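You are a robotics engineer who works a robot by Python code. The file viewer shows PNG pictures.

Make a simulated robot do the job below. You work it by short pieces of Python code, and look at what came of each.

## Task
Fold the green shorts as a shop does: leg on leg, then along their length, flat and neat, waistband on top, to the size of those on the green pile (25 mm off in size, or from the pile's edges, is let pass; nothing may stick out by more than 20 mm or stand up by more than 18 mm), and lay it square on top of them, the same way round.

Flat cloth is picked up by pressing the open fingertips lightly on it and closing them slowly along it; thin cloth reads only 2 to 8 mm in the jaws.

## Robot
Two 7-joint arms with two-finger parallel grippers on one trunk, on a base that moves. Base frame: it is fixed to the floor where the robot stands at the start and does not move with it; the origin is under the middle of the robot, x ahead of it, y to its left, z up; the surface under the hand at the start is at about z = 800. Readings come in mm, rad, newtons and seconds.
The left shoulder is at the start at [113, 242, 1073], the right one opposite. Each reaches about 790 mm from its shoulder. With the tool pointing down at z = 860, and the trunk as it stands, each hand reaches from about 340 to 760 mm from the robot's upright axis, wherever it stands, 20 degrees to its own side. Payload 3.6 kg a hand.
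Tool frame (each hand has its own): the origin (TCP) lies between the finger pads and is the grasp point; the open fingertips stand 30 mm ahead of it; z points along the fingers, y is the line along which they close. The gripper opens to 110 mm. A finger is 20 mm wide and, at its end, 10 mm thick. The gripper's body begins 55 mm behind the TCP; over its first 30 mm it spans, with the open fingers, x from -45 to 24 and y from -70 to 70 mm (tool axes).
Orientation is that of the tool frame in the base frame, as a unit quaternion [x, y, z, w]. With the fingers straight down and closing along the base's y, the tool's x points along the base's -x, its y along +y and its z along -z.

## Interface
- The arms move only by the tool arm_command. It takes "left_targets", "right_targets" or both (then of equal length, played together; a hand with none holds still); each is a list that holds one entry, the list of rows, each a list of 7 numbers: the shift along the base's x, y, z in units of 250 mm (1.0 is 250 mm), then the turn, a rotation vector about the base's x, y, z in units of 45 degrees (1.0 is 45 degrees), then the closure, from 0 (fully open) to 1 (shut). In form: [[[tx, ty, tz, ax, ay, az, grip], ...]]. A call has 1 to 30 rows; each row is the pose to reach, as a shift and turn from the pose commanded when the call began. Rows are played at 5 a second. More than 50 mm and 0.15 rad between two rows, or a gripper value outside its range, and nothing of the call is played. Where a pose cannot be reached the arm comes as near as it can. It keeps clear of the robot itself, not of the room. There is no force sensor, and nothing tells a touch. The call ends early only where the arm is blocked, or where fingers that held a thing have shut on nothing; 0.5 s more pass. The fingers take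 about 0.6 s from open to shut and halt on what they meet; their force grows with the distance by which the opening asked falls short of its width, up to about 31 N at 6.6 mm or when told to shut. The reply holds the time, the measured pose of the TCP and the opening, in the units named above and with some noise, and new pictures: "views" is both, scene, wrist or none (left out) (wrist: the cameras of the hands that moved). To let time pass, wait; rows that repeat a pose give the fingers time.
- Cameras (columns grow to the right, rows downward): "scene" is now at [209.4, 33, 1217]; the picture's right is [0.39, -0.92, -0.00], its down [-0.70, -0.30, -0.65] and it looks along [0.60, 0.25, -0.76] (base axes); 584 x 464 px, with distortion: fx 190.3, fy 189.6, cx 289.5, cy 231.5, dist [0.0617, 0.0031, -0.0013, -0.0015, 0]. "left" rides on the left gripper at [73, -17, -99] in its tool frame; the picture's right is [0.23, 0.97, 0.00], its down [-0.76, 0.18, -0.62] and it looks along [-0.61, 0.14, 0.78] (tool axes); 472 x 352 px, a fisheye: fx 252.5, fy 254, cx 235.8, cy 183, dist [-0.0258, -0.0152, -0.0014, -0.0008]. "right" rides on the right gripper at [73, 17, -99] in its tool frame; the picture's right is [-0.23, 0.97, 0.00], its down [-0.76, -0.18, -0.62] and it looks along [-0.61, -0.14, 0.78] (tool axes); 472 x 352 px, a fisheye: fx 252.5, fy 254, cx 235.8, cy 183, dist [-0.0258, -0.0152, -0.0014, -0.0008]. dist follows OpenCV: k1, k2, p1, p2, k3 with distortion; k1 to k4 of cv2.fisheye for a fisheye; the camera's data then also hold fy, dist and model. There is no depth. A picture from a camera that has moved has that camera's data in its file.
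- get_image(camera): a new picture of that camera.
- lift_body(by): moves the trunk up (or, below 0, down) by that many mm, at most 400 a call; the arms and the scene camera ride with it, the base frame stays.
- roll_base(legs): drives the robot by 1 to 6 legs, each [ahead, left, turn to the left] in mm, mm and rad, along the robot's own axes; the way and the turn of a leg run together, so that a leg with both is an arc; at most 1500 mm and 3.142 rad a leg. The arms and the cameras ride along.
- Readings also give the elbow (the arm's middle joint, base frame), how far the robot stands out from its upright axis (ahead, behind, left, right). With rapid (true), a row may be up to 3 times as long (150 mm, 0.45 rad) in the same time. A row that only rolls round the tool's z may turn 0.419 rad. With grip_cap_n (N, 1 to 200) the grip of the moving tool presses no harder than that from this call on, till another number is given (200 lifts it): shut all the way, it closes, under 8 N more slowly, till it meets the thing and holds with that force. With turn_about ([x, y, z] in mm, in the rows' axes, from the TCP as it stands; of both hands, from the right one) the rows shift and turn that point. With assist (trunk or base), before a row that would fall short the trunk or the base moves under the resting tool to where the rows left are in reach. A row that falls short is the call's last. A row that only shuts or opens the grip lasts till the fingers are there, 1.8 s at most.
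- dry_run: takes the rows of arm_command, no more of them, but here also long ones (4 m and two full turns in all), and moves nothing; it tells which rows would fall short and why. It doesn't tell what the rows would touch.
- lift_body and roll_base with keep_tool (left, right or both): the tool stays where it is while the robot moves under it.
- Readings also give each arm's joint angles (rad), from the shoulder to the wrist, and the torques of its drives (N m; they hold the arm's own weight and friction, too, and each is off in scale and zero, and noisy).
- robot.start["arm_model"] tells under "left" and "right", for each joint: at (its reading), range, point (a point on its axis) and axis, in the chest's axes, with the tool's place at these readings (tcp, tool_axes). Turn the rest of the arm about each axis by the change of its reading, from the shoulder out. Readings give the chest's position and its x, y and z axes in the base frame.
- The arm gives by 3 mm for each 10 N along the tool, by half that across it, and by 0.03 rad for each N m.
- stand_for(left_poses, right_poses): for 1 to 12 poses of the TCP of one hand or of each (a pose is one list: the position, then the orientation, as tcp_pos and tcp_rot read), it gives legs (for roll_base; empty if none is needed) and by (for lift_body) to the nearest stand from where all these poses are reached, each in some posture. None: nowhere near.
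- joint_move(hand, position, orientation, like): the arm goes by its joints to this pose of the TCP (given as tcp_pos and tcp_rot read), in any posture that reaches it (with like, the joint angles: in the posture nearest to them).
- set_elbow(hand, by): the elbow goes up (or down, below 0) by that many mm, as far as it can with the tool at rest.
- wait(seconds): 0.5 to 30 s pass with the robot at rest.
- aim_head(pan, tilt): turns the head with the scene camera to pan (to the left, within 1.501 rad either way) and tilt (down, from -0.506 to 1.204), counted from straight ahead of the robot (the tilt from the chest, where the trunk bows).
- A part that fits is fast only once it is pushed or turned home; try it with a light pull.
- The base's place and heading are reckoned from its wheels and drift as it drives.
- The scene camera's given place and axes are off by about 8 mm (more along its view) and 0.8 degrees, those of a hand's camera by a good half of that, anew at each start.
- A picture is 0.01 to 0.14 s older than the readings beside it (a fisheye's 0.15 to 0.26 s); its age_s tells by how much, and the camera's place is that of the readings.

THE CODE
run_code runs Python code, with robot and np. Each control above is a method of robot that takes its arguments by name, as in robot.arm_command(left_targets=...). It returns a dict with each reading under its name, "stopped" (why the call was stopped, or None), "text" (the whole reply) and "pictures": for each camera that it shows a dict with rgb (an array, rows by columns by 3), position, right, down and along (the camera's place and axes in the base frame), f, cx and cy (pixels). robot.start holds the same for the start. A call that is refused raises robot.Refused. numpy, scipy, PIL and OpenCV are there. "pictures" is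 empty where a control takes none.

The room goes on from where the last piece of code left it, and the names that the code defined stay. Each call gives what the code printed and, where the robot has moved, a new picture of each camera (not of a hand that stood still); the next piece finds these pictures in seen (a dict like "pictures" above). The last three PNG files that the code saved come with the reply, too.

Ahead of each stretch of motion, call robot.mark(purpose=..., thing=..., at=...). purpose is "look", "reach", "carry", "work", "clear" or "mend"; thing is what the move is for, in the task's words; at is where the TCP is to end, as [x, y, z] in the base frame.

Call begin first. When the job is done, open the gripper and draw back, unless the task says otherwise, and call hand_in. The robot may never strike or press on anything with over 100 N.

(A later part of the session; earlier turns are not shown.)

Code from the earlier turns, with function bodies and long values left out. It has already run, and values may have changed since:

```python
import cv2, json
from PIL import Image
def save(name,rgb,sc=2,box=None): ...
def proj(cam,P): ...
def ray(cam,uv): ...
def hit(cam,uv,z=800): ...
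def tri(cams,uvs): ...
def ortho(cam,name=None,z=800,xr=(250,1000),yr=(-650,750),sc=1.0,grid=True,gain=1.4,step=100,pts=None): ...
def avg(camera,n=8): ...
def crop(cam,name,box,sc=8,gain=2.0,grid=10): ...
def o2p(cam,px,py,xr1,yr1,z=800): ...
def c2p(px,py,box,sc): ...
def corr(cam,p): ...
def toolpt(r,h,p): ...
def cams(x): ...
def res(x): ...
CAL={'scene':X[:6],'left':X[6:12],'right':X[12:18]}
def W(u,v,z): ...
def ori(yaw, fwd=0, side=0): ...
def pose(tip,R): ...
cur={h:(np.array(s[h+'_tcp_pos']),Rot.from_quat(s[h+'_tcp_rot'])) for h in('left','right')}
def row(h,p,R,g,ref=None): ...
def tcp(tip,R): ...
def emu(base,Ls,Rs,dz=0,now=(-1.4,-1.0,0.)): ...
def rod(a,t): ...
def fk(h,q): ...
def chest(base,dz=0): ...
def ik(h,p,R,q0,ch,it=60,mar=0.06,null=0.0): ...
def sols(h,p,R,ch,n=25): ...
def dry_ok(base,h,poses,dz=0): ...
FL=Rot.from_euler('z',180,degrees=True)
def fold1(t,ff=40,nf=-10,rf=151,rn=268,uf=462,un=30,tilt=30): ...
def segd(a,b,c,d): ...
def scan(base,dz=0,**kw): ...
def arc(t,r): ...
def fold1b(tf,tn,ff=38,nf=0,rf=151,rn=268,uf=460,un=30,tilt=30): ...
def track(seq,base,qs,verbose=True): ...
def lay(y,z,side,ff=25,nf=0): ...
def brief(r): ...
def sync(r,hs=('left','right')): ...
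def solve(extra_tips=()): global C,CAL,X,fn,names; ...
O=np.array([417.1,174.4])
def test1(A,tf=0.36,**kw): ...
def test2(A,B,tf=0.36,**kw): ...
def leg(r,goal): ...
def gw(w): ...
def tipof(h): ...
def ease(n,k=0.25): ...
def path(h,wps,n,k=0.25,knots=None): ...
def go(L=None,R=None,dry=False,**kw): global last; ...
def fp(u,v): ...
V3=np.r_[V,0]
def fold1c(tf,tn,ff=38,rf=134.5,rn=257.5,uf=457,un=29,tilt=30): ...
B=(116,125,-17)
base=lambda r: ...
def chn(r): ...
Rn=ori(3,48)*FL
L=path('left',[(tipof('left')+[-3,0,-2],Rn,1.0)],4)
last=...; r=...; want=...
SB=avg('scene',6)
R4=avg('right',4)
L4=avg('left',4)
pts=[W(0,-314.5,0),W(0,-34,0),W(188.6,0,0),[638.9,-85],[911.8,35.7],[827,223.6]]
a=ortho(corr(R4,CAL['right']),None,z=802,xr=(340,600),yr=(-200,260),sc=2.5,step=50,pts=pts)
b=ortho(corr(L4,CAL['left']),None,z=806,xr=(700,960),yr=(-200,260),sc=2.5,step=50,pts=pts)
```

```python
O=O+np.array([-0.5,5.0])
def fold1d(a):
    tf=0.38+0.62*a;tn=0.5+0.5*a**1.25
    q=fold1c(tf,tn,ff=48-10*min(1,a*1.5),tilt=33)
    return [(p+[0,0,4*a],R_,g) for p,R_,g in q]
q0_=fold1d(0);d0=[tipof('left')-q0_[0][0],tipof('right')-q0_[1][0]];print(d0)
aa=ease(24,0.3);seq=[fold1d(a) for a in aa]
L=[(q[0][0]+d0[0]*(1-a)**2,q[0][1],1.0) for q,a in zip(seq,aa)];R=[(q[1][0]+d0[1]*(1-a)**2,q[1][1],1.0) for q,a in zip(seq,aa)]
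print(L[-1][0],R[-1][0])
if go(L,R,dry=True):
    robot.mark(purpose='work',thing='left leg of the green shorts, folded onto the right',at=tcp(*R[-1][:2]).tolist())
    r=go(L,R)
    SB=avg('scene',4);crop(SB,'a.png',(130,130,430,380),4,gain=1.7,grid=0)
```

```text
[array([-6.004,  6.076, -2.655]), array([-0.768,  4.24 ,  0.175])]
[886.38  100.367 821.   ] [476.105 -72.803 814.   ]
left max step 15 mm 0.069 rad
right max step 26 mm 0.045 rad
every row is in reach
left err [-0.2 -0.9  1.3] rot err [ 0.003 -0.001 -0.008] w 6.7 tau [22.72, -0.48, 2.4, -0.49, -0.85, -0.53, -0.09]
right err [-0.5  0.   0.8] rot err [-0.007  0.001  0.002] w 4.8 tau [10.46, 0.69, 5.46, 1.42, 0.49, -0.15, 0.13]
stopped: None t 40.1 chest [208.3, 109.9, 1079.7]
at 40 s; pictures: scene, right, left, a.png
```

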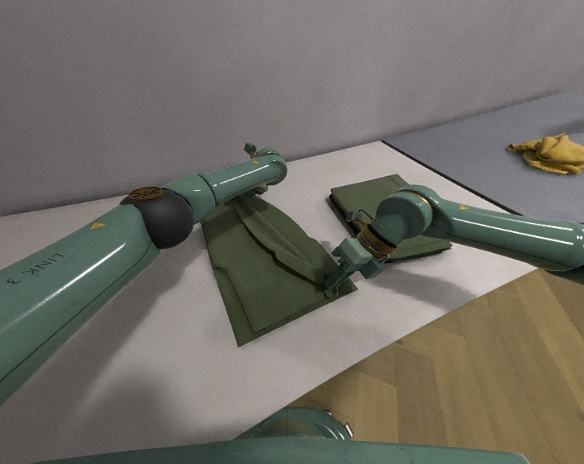

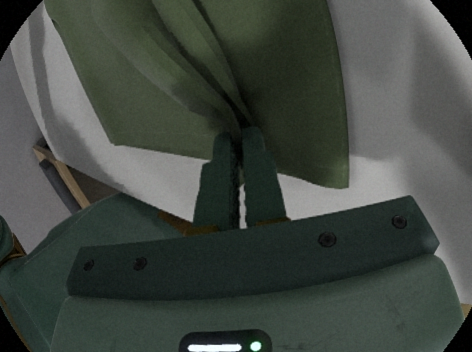

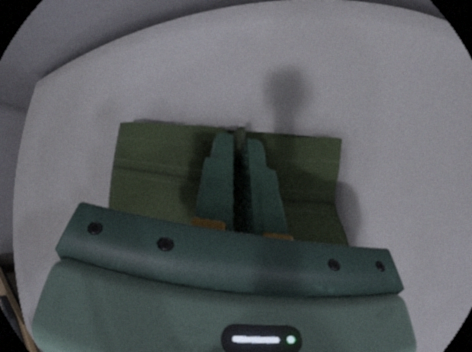

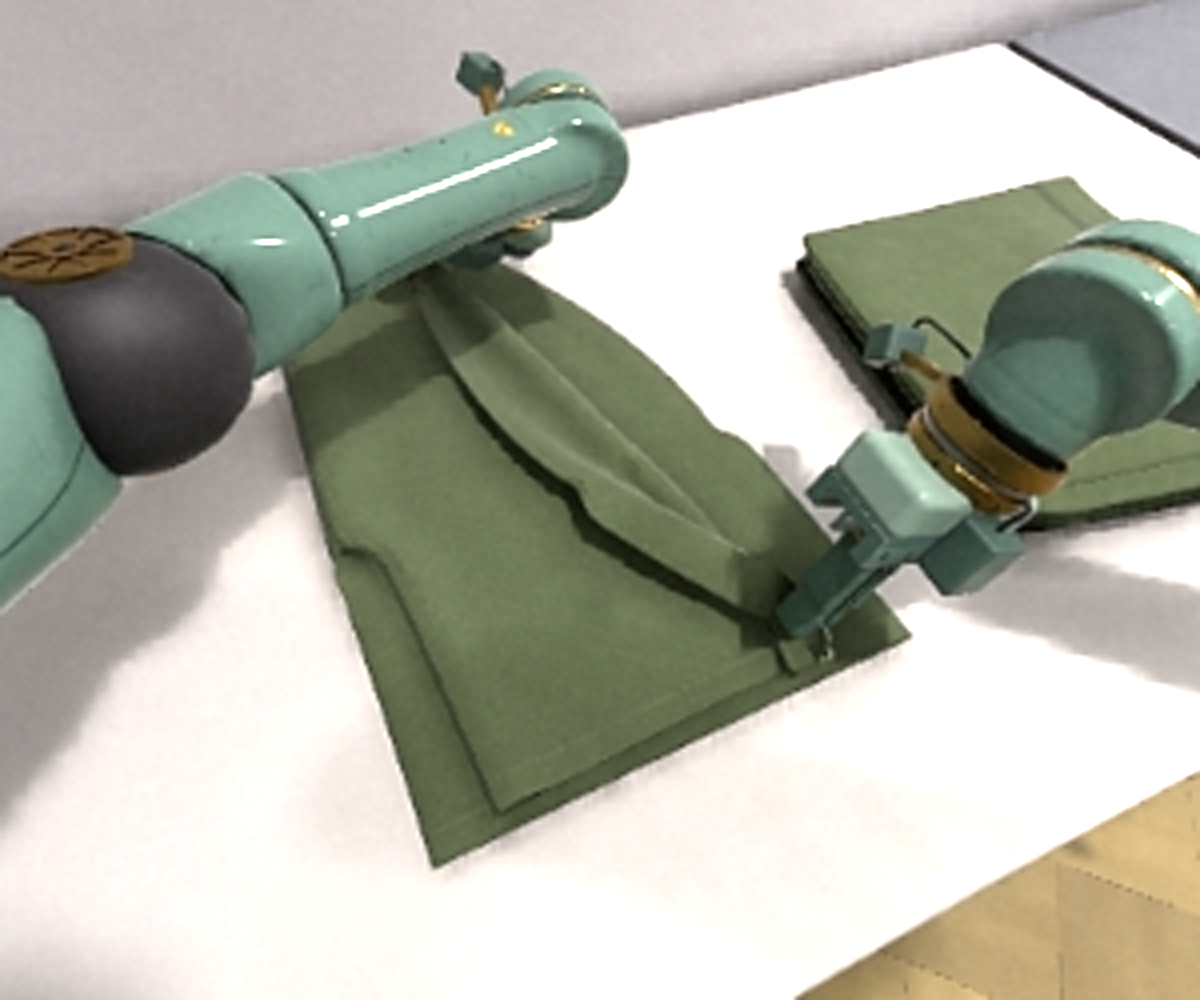

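```python
R5=avg('right',4);L5=avg('left',4)
pts=[W(0,-314.5,0),W(0,-34,0),W(188.6,0,0),W(475,0,0),W(475,-195,0),tipof('left'),tipof('right')]
ortho(corr(SB,CAL['scene']),'a.png',z=805,xr=(340,960),yr=(-200,360),sc=2,step=50,pts=pts,gain=1.8)
a=ortho(corr(R5,CAL['right']),None,z=804,xr=(380,640),yr=(-200,260),sc=2.5,step=50,pts=pts,gain=1.8)
b=ortho(corr(L5,CAL['left']),None,z=810,xr=(760,960),yr=(-200,260),sc=2.5,step=50,pts=pts,gain=1.8)
Image.fromarray(np.vstack([b,a])).save('b.png')
```

```text
at 40 s; pictures: a.png, b.png
```

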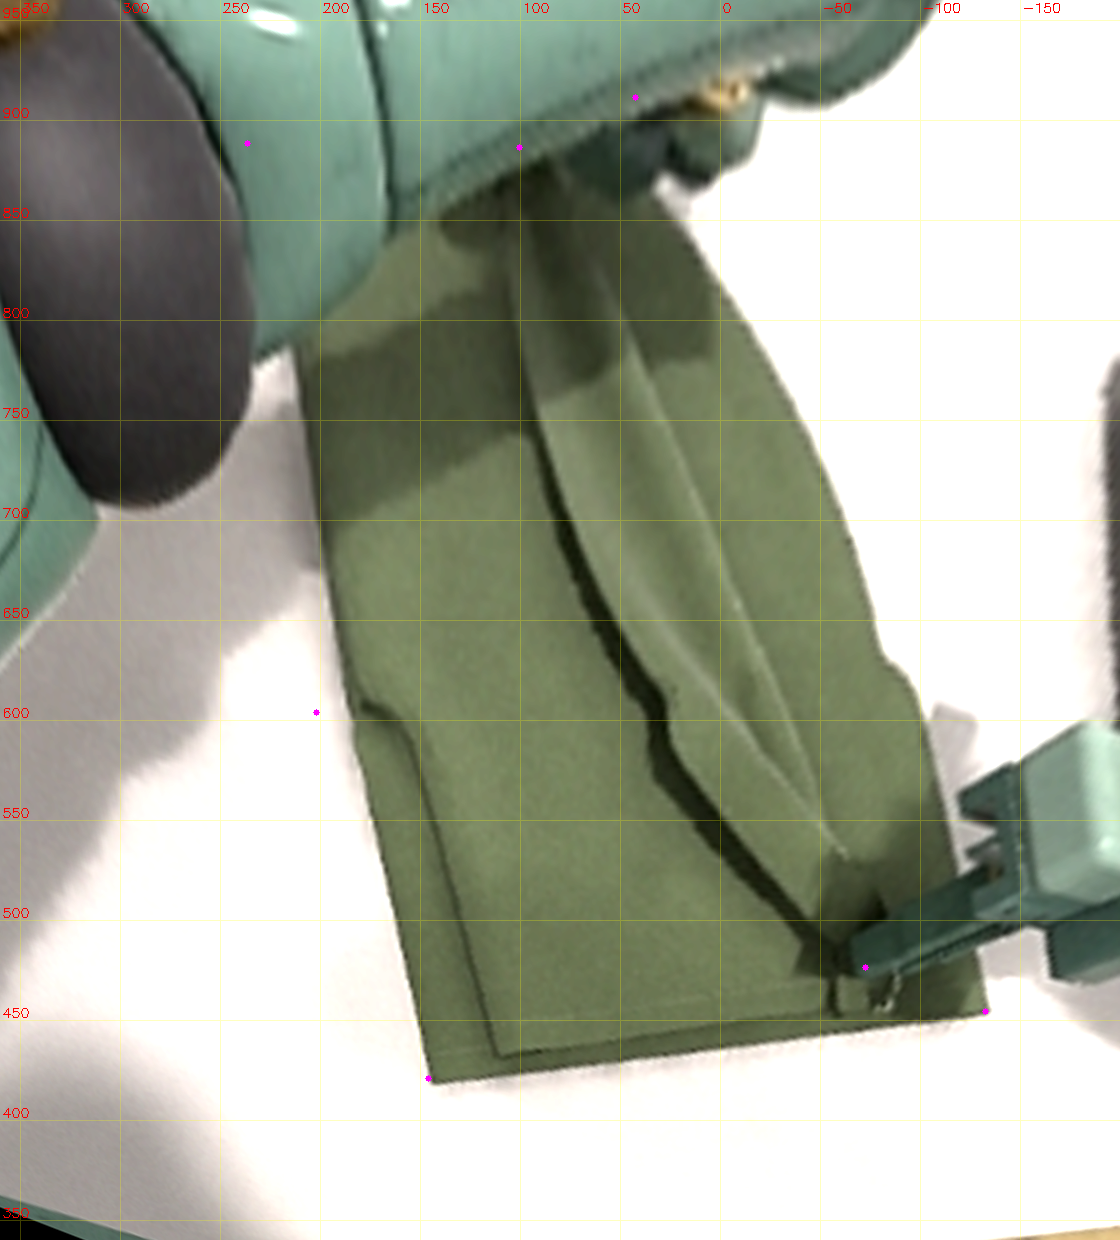

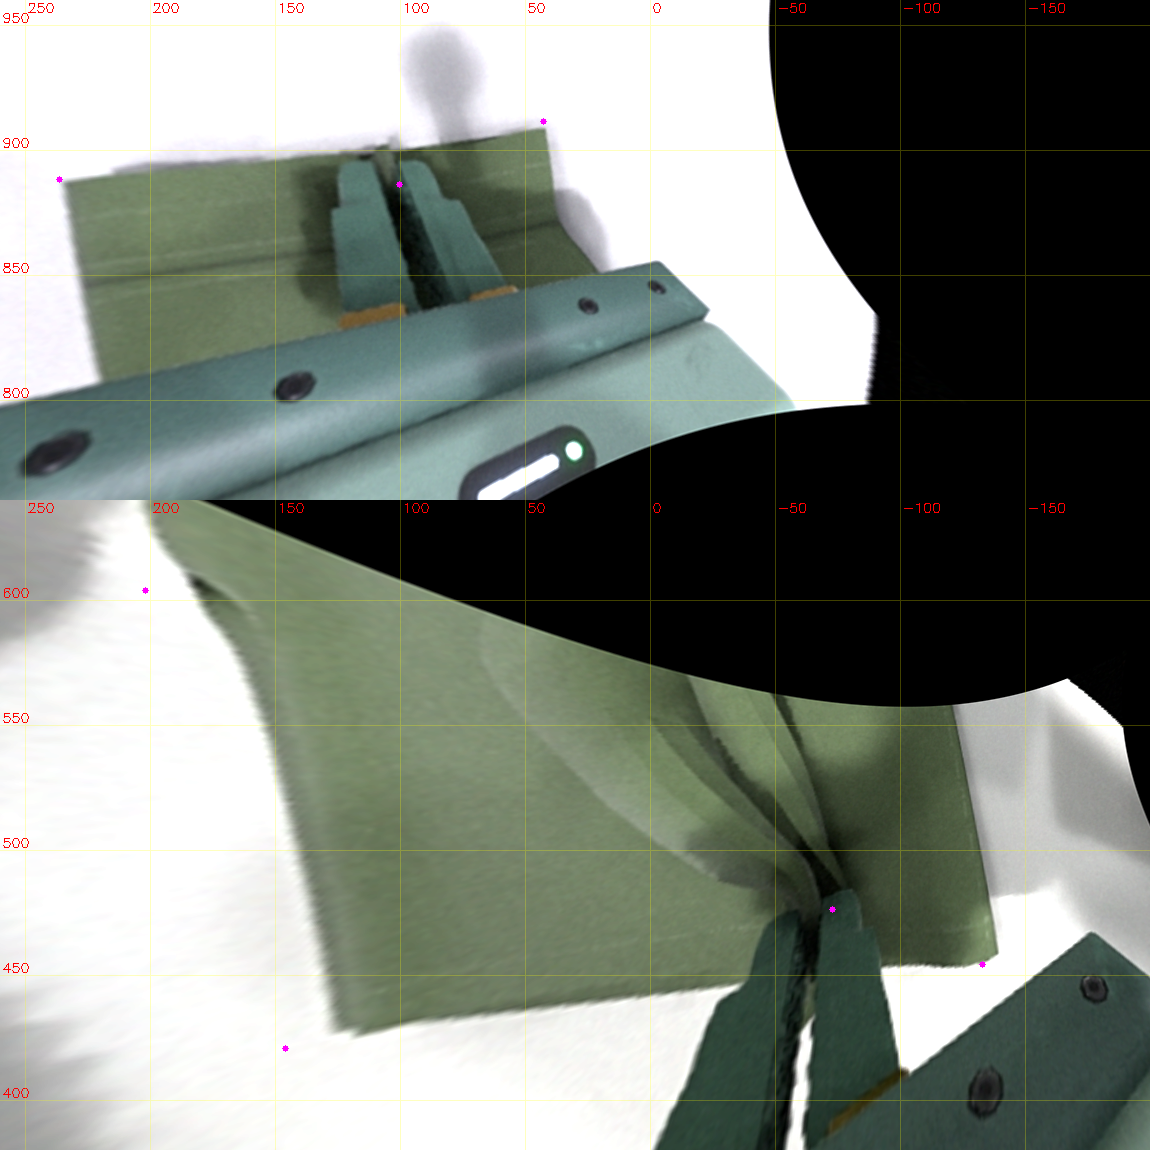

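```python
SB=avg('scene',16);R5=avg('right',12)
crop(SB,'a.png',(200,250,360,355),9,gain=2.6,grid=0)
crop(R5,'b.png',(30,0,300,200),5,gain=2.6,grid=0)
```

```text
at 40 s; pictures: a.png, b.png
```

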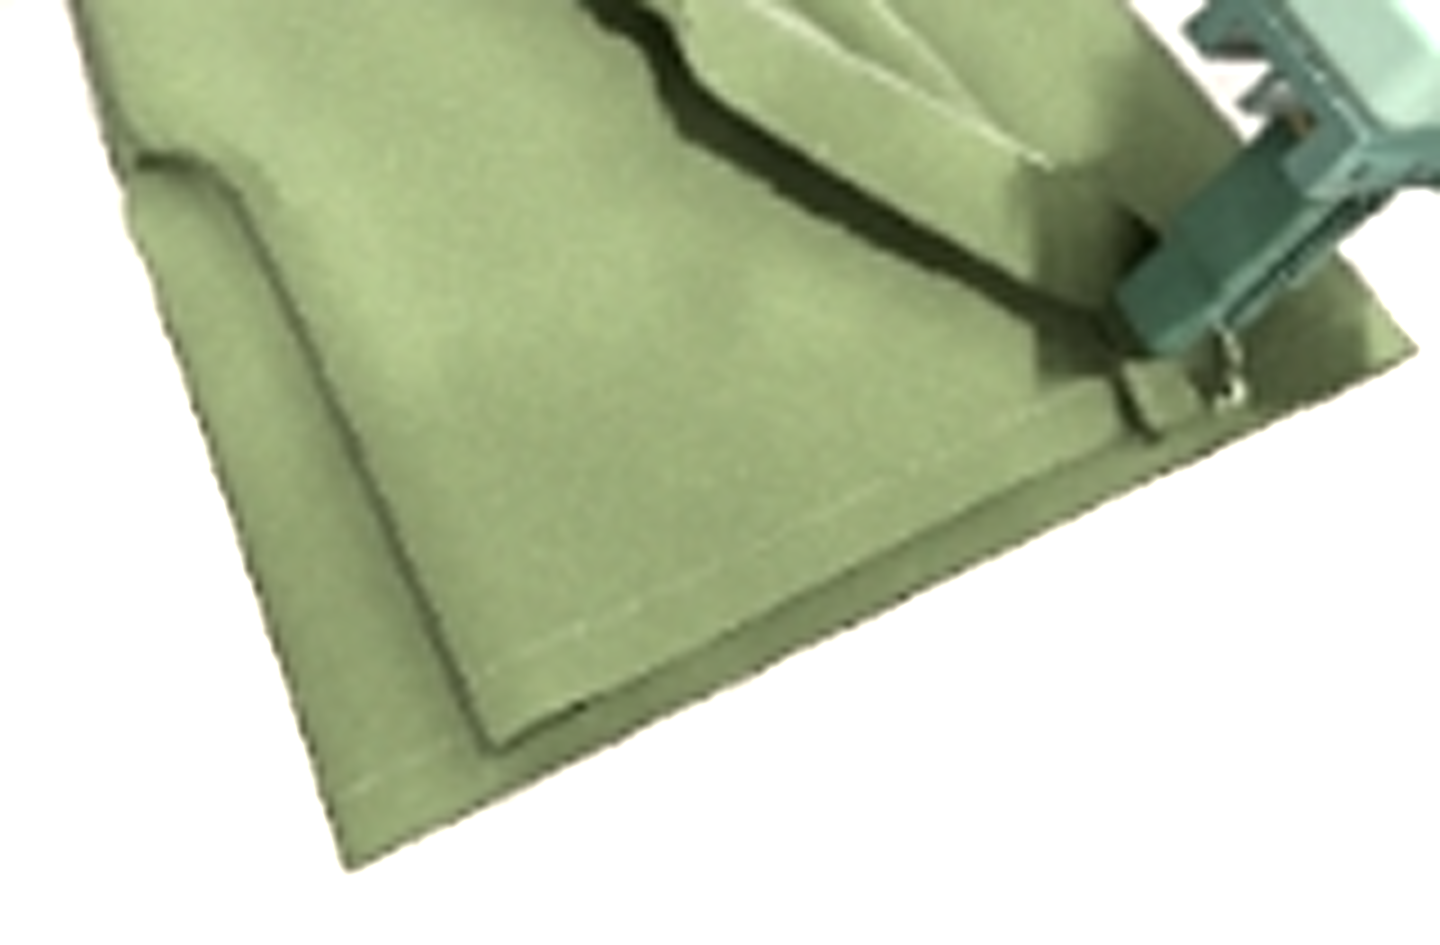

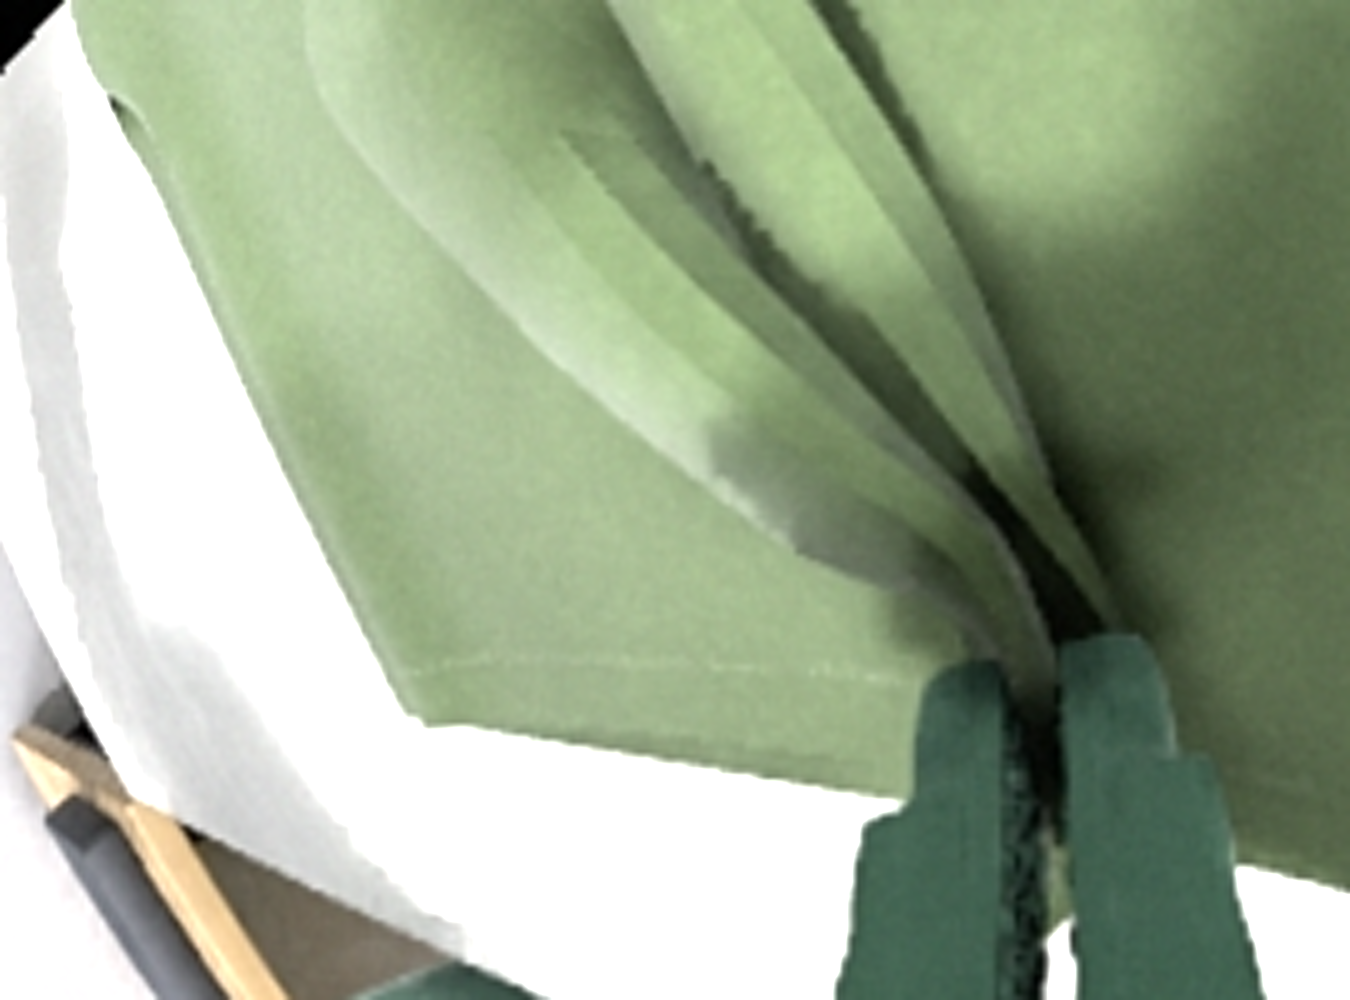

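```python
def relay(ph,rf,rn,hf,hn,du):
    k=1-0.09*np.sin(2*ph)**2;c=np.cos(ph);sn=np.sin(ph);a=(ph-np.pi/2)/(np.pi/2)
    sd=12+21*np.clip(a/0.8,0,1)
    return [(W(457,rf*k*c,809+hf*k*sn+12*a),ori(6.85,38,sd)*FL,1.0),(W(29+du,rn*k*c,802+hn*k*sn+12*a),ori(6.85,0,sd)*FL,1.0)]
up=[relay(np.pi-a*np.pi/2,134.5,257.5,125,238,0) for a in ease(14,0.3)]
dn=[relay(np.pi/2+a*np.pi/2,126,227,125,238-14*min(1,a*6),-4*a) for a in ease(16,0.3)]
seq=up+dn;L=[q[0] for q in seq];R=[q[1] for q in seq]
print([round(np.linalg.norm(l[0]-r_[0])) for l,r_ in seq],np.hypot(428,123))
if go(L,R,dry=True):
    robot.mark(purpose='mend',thing='left leg of the green shorts, laid even on the right',at=tcp(*R[-1][:2]).tolist())
    r=go(L,R)
    SB=avg('scene',6);L5=avg('left',4)
    pts=[W(0,-314.5,0),W(0,-34,0),W(188.6,0,0),W(475,0,0),W(475,-195,0),tipof('left'),tipof('right')]
    ortho(corr(SB,CAL['scene']),'a.png',z=805,xr=(340,960),yr=(-200,360),sc=2,step=50,pts=pts,gain=1.8)
    ortho(corr(L5,CAL['left']),'b.png',z=810,xr=(760,960),yr=(-100,300),sc=2.5,step=50,pts=pts,gain=1.8)
```

```text
[445, 445, 444, 443, 442, 441, 440, 440, 440, 440, 441, 441, 441, 441, 441, 440, 439, 438, 438, 438, 438, 439, 439, 440, 441, 442, 443, 443, 444, 444] 445.3234779348603
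left max step 19 mm 0.042 rad
right max step 36 mm 0.042 rad
every row is in reach
left err [-0.2 -1.1  1. ] rot err [-0.001 -0.001 -0.007] w 6.7 tau [23.74, 0.09, 3.08, 0.59, -0.86, -0.7, 0.0]
right err [-0.5 -0.8  0. ] rot err [-0.001  0.002  0.   ] w 4.8 tau [10.16, -0.74, 4.94, 2.09, 0.4, -0.35, 0.04]
stopped: None t 46.6 chest [208.4, 110.0, 1079.6]
at 47 s; pictures: scene, right, left, a.png, b.png
```

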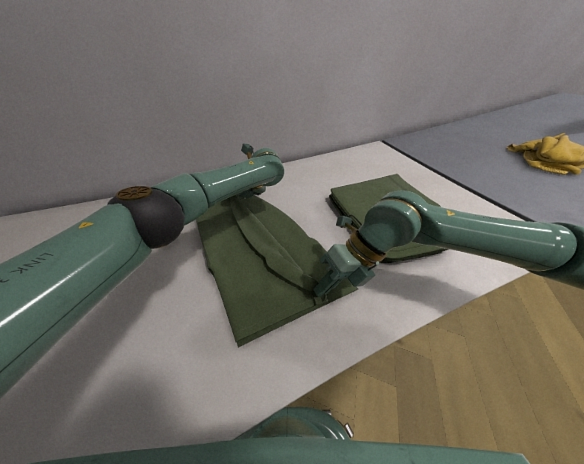

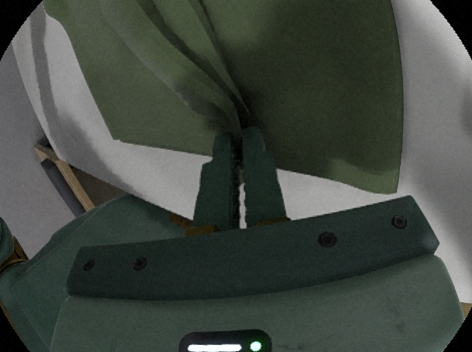

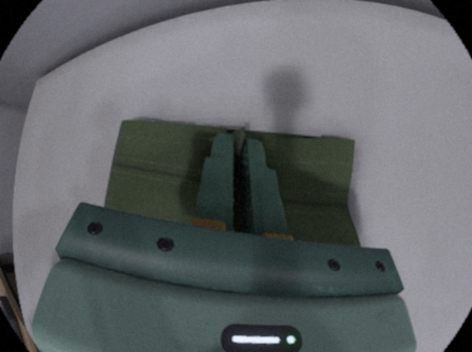

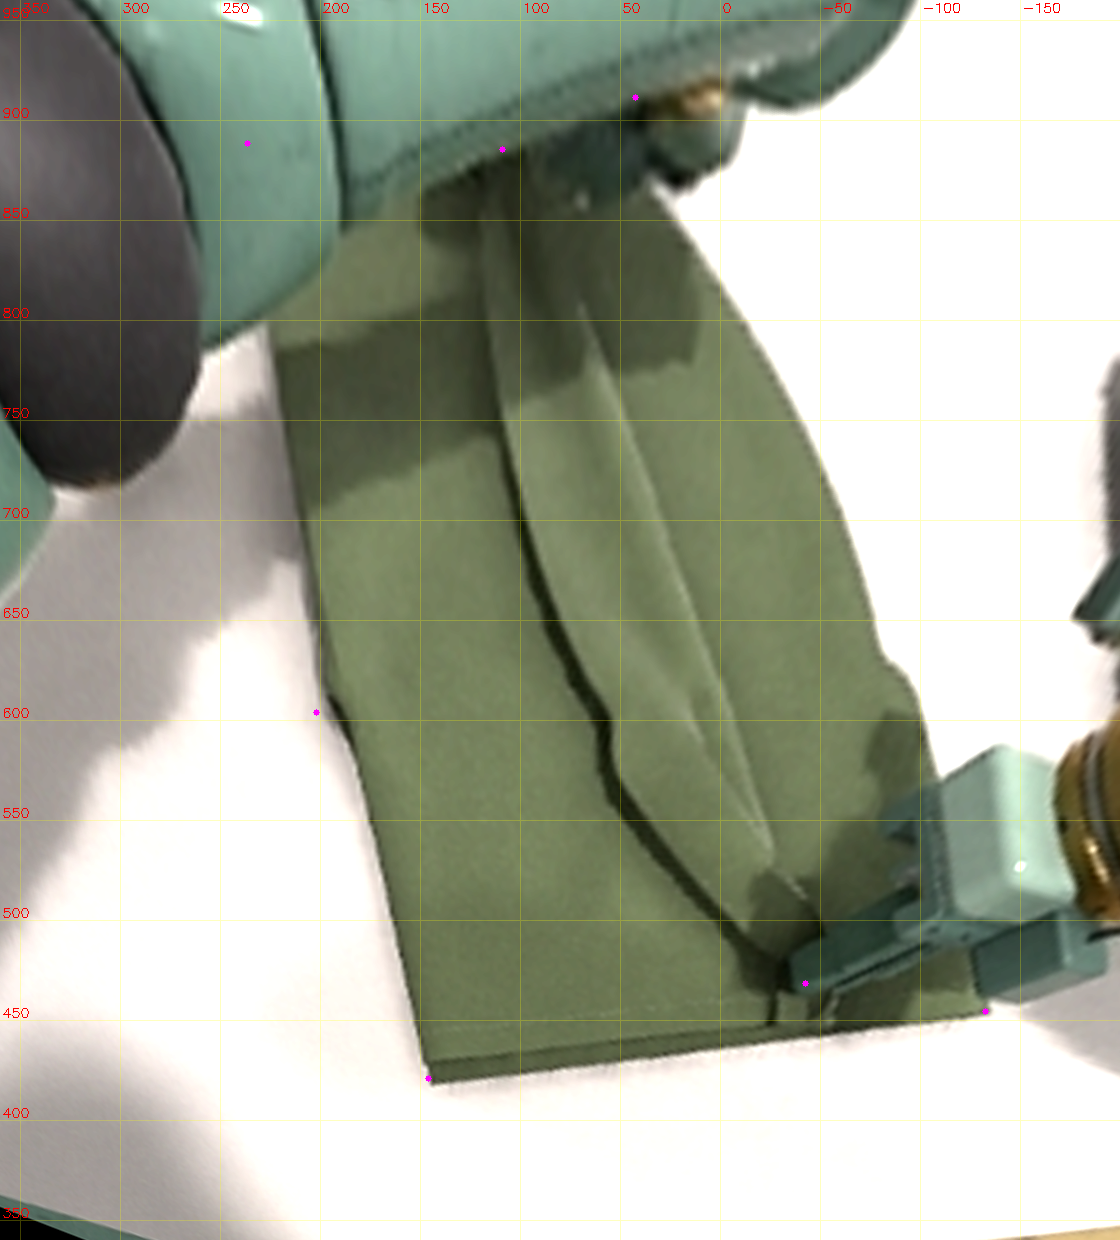

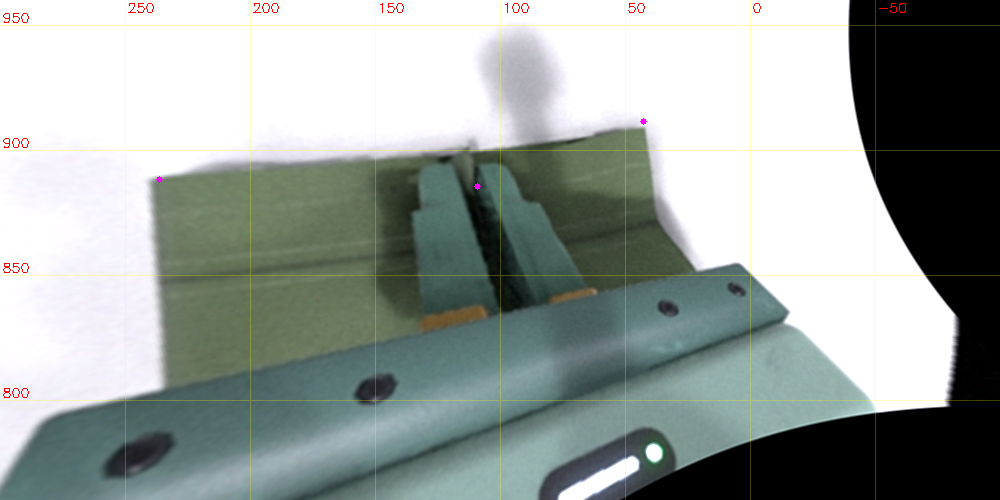

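```python
def rel(h,d_ax,dv,dz,w): return (tipof(h)-d_ax*cur[h][1].apply([0,0,1])-V3*dv+[0,0,dz],cur[h][1],gw(w))
st=[(0,1,3,14),(0,3,7,26),(3,6,9,34),(10,10,11,38),(22,14,13,40),(38,17,16,42),(55,19,22,45),(68,20,32,48),(75,20,42,50)]
L=[rel('left',*a) for a in st];R=[rel('right',*a) for a in st]
if go(L,R,dry=True):
    robot.mark(purpose='clear',thing='left leg of the green shorts',at=tcp(*R[-1][:2]).tolist())
    r=go(L,R)
    SB=avg('scene',6);L5=avg('left',4)
    ortho(corr(SB,CAL['scene']),'a.png',z=805,xr=(340,960),yr=(-200,360),sc=2,step=50,pts=pts[:5],gain=1.8)
```

```text
left max step 22 mm 0.000 rad
right max step 23 mm 0.000 rad
every row is in reach
left err [-0.1 -1.   1. ] rot err [-0.001  0.002 -0.002] w 50.5 tau [23.34, -0.74, 3.37, 0.26, -0.85, -0.68, -0.03]
right err [-0.8 -0.3  0.1] rot err [ 0.001  0.001 -0.002] w 50.7 tau [10.69, -0.33, 5.71, 0.02, 0.44, -0.3, -0.02]
stopped: None t 49.1 chest [208.5, 109.9, 1079.4]
at 49 s; pictures: scene, right, left, a.png
```

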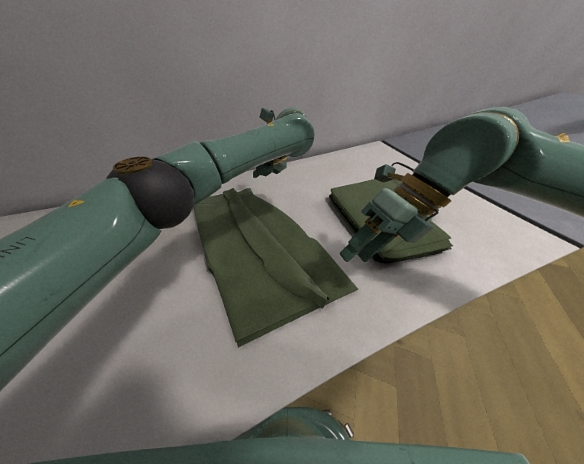

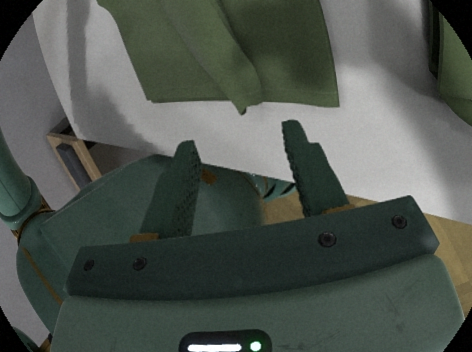

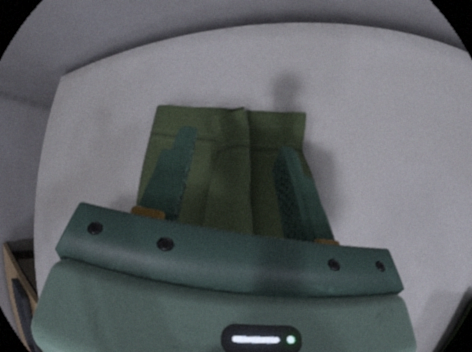

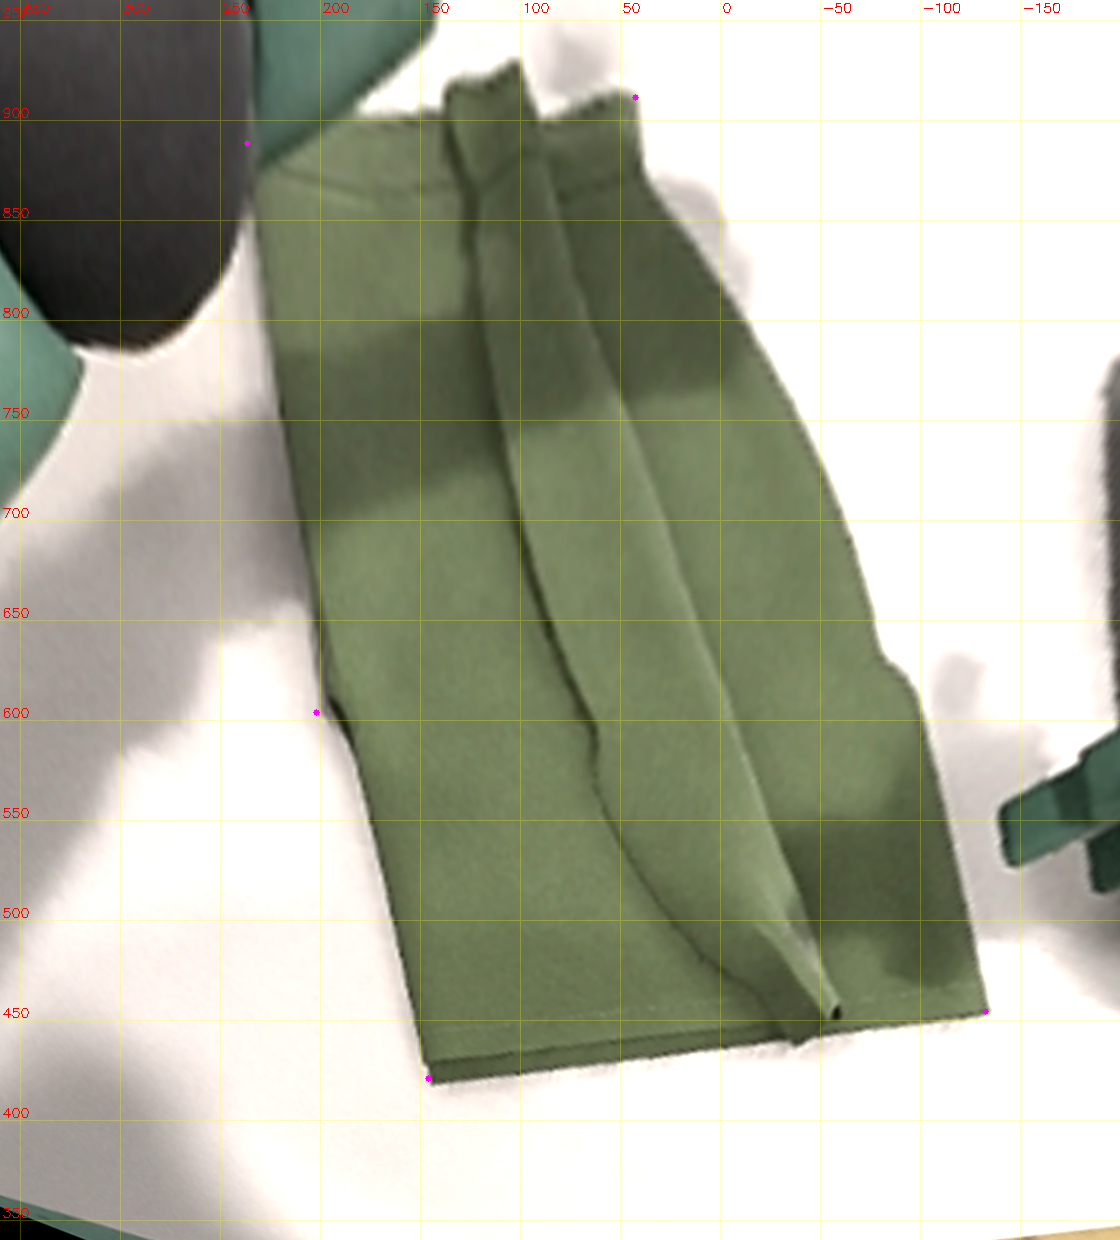

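```python
SB=avg('scene',14);R5=avg('right',10);L5=avg('left',10)
crop(SB,'a.png',(190,175,370,355),7,gain=2.6,grid=0)
crop(R5,'b.png',(130,0,350,140),6,gain=2.6,grid=0)
crop(L5,'c.png',(130,80,350,250),6,gain=2.6,grid=0)
```

```text
at 49 s; pictures: a.png, b.png, c.png
```

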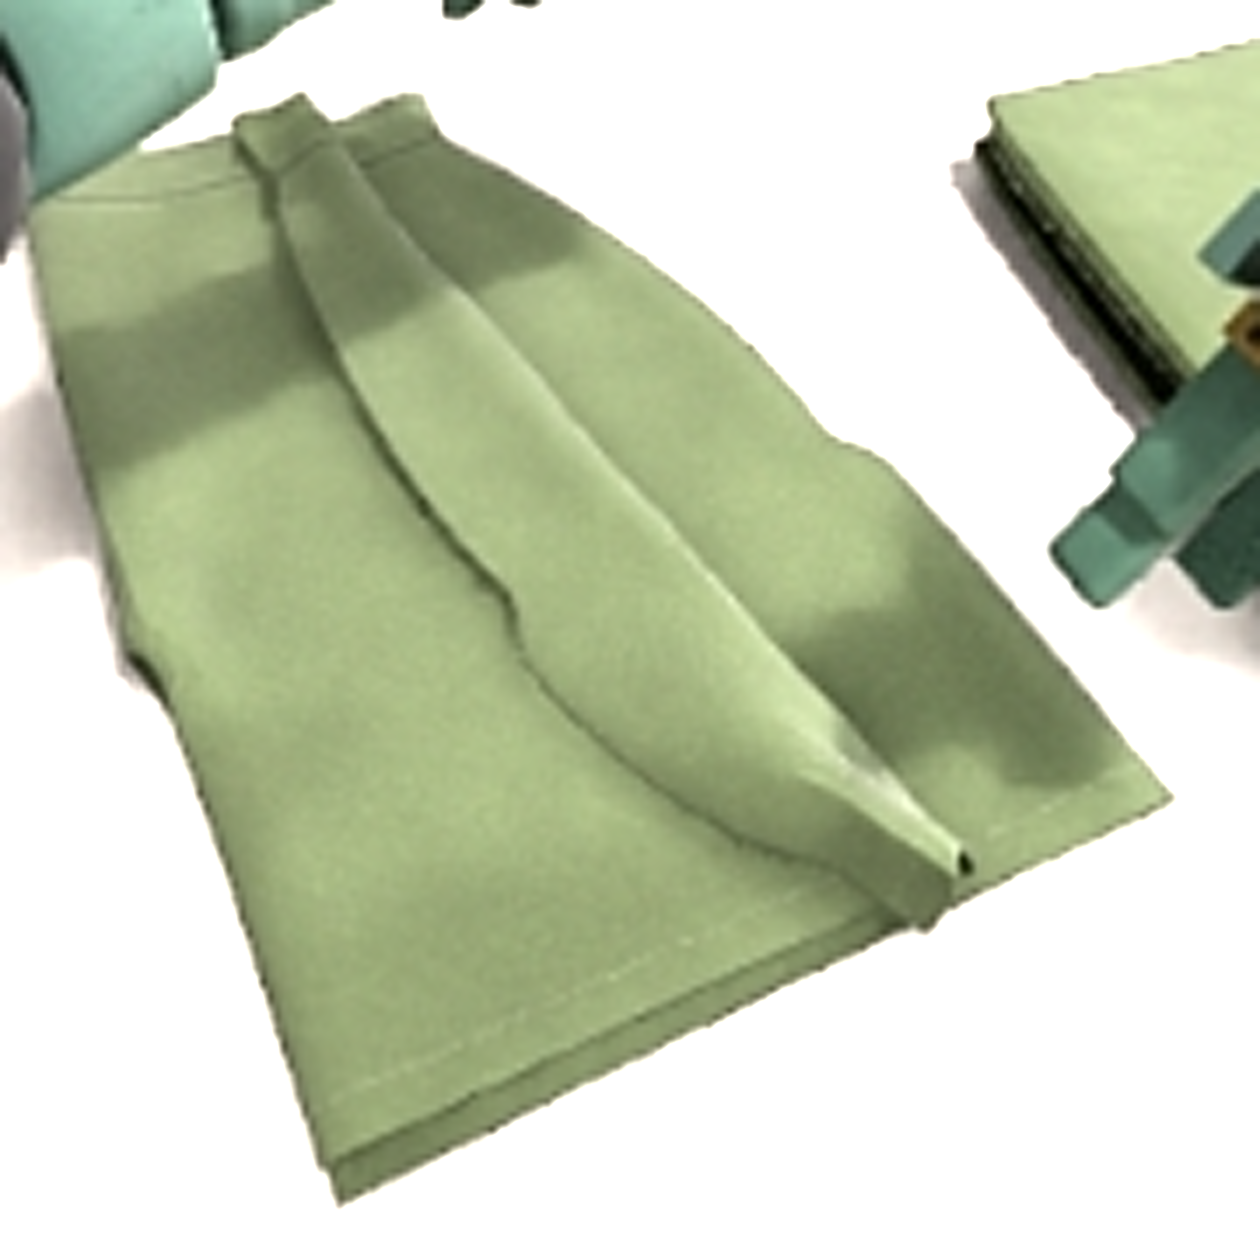

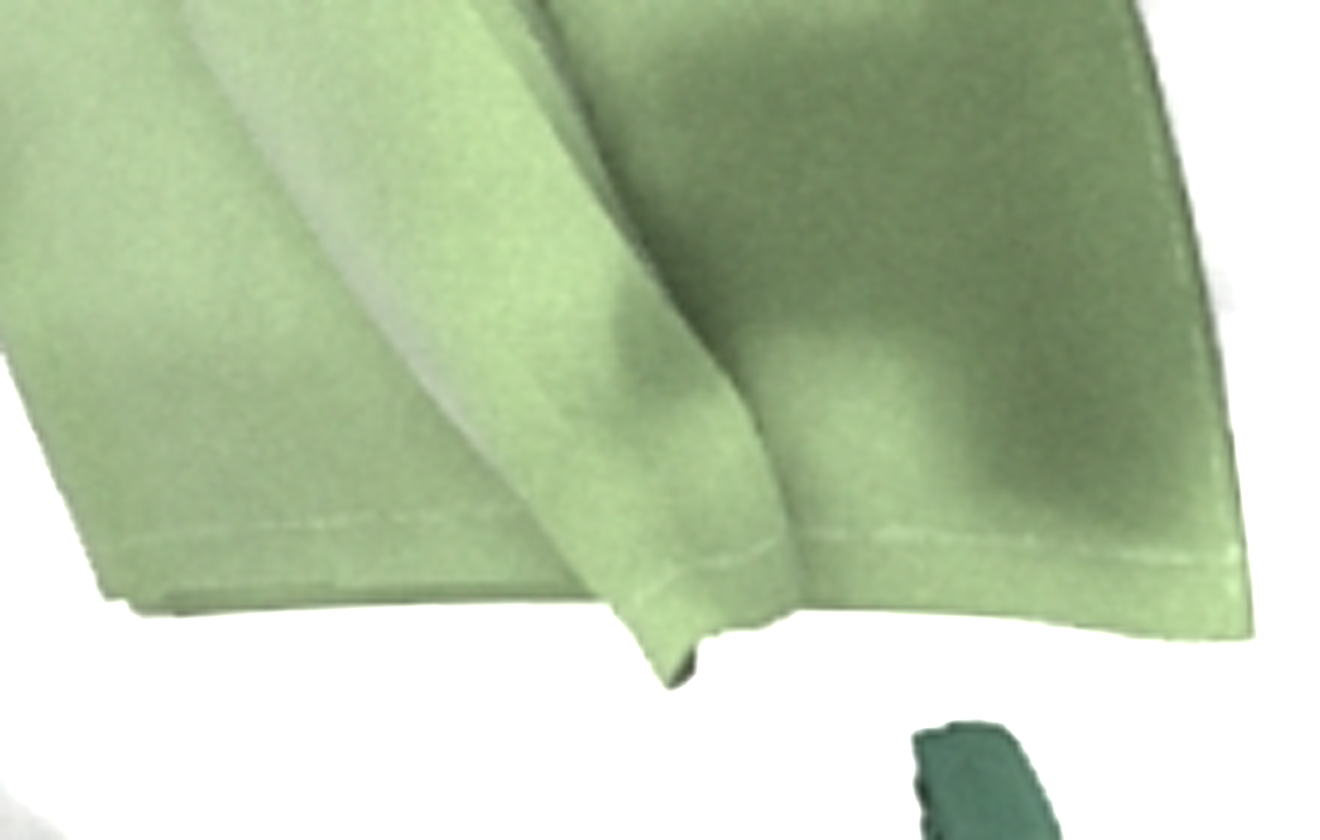

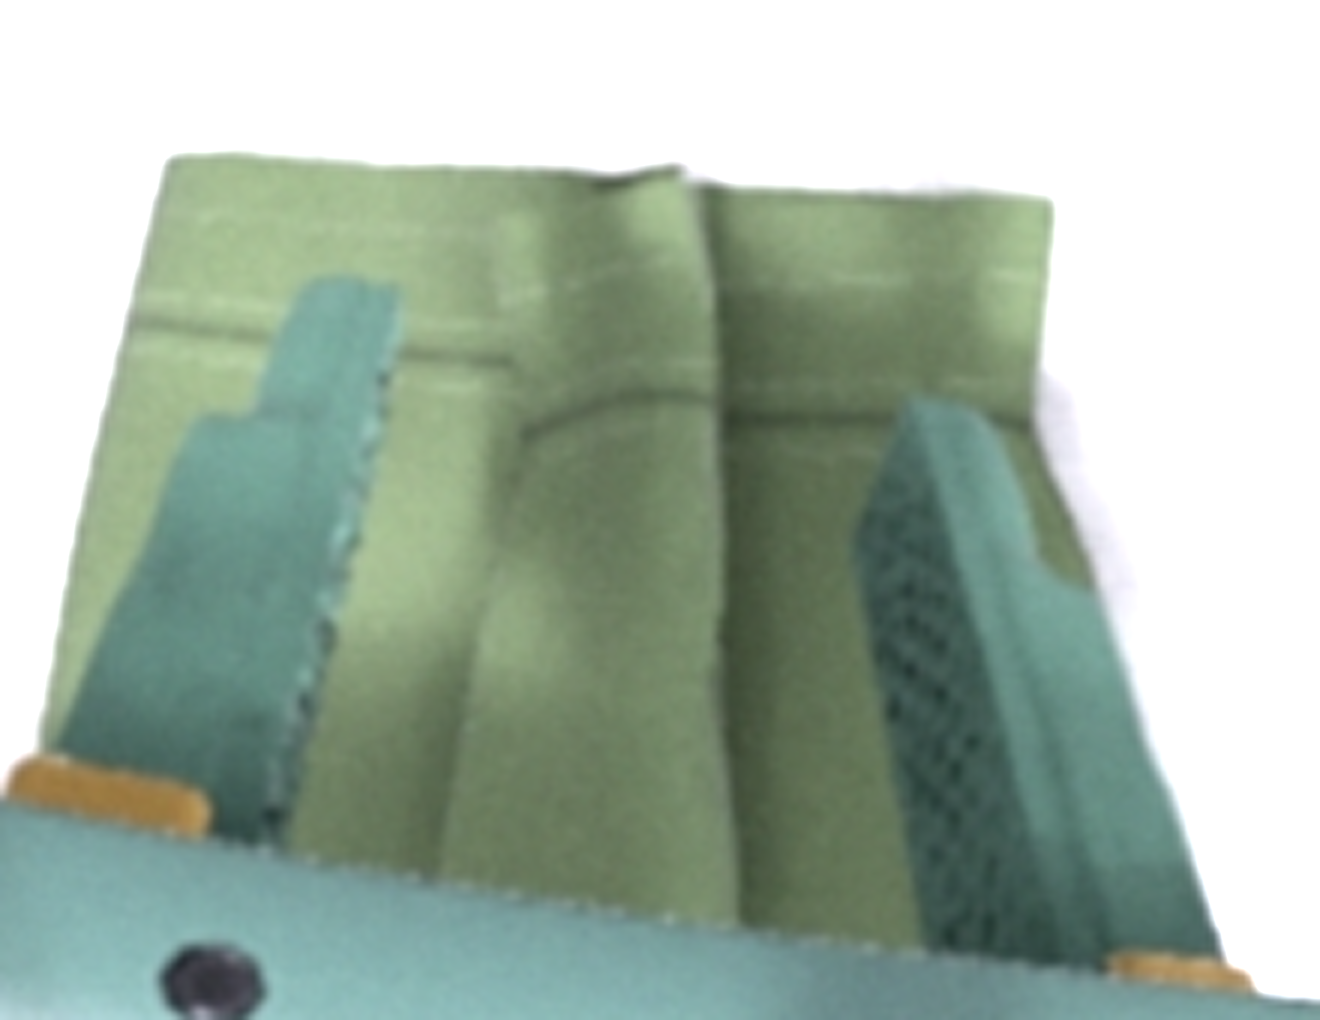

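```python
D=np.array([np.sin(np.radians(17)),-np.cos(np.radians(17)),0])
RlS=ori(17,36)*FL;RrS=ori(17,10)*FL
sL=np.array([793,116,811.])-D*24;sR=np.array([509,29,805.])-D*25
print(tipof('left'),tipof('right'),sL,sR)
L=path('left',[(sL+[3,-25,75],ori(14,36,8)*FL,gw(20)),(sL+[0,0,28],RlS,gw(8)),(sL,RlS,gw(8))],16,knots=[0.4,0.72,1])
R=path('right',[(sR+[5,-35,80],ori(14,8,8)*FL,gw(20)),(sR+[0,0,30],RrS,gw(8)),(sR,RrS,gw(8))],16,knots=[0.4,0.72,1])
L2_=L+[(sL+D*120,RlS,0.)];R2_=R+[(sR+D*120,RrS,0.)]
if go(L2_,R2_,dry=True):
    robot.mark(purpose='mend',thing='folded-back edge of the top leg',at=tcp(*R[-1][:2]).tolist())
    r=go(L,R)
```

```text
[845.745  51.483 912.566] [ 475.753 -103.411  918.9  ] [785.983 138.951 811.   ] [501.691  52.908 805.   ]
left max step 120 mm 0.087 rad
right max step 120 mm 0.088 rad
every row is in reach
left err [-0.4 -0.1  1.9] rot err [-0.001 -0.005  0.002] w 8.2 tau [17.49, 0.75, 5.24, 2.06, -0.09, -0.2, -0.03]
right err [-0.5 -1.1  0.2] rot err [-0.     0.002  0.002] w 8.0 tau [11.48, -1.39, 5.35, 0.38, -0.07, -0.18, -0.03]
stopped: None t 53.4 chest [208.3, 110.1, 1079.4]
at 53 s; pictures: scene, right, left
```

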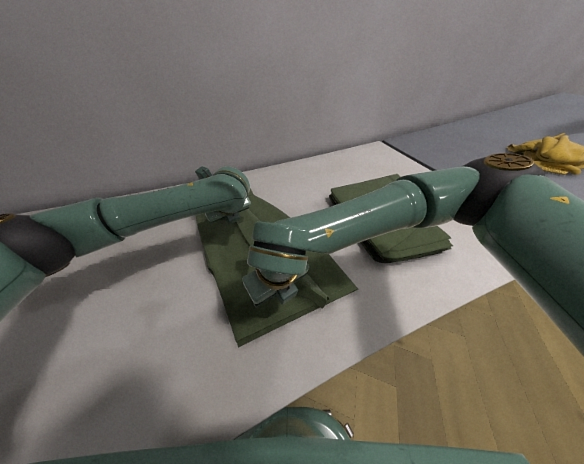

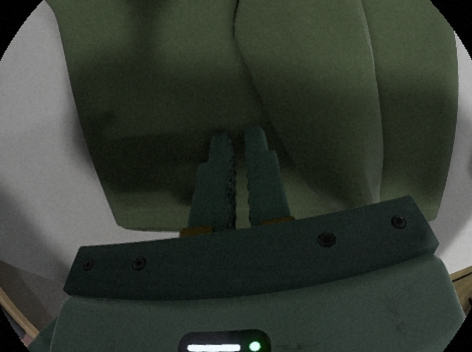

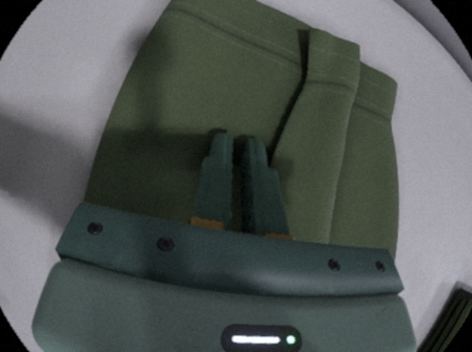

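```python
def spread(st,z,ff,w,gap=1.5):
    sd=-np.degrees(np.arctan(gap/(max(w,30)+10)))
    p=st+D*(w/2+5);p[2]=z+gap/2
    return (p,ori(17,ff,sd)*FL,gw(w))
stL=sL-D*9;stR=sR-D*9
ws=[8,16,26,36,46,56,66,76,86,96,104,110]
L=[spread(stL,810.5,36,w) for w in ws];R=[spread(stR,802.5,10,w) for w in ws]
robot.mark(purpose='mend',thing='folded-back edge of the top leg',at=tcp(*R[-1][:2]).tolist())
r=go(L,R)
a=avg('right',4);b=avg('left',4)
Image.fromarray(np.clip(np.vstack([cv2.resize(b['f32'],None,fx=2,fy=2,interpolation=cv2.INTER_CUBIC)[:520],cv2.resize(a['f32'],None,fx=2,fy=2,interpolation=cv2.INTER_CUBIC)[:520]])*2.3,0,255).astype(np.uint8)).save('a.png')
```

```text
left err [-0.9  0.6  1.5] rot err [ 0.006 -0.002 -0.001] w 109.8 tau [19.48, -0.41, 5.48, 2.31, -0.38, 0.01, 0.05]
right err [-0.7 -0.6  1. ] rot err [ 0.007  0.001 -0.001] w 110.0 tau [12.24, -1.32, 5.04, -0.22, -0.08, -0.01, 0.07]
stopped: None t 56.1 chest [208.1, 110.1, 1079.4]
at 56 s; pictures: scene, right, left, a.png
```

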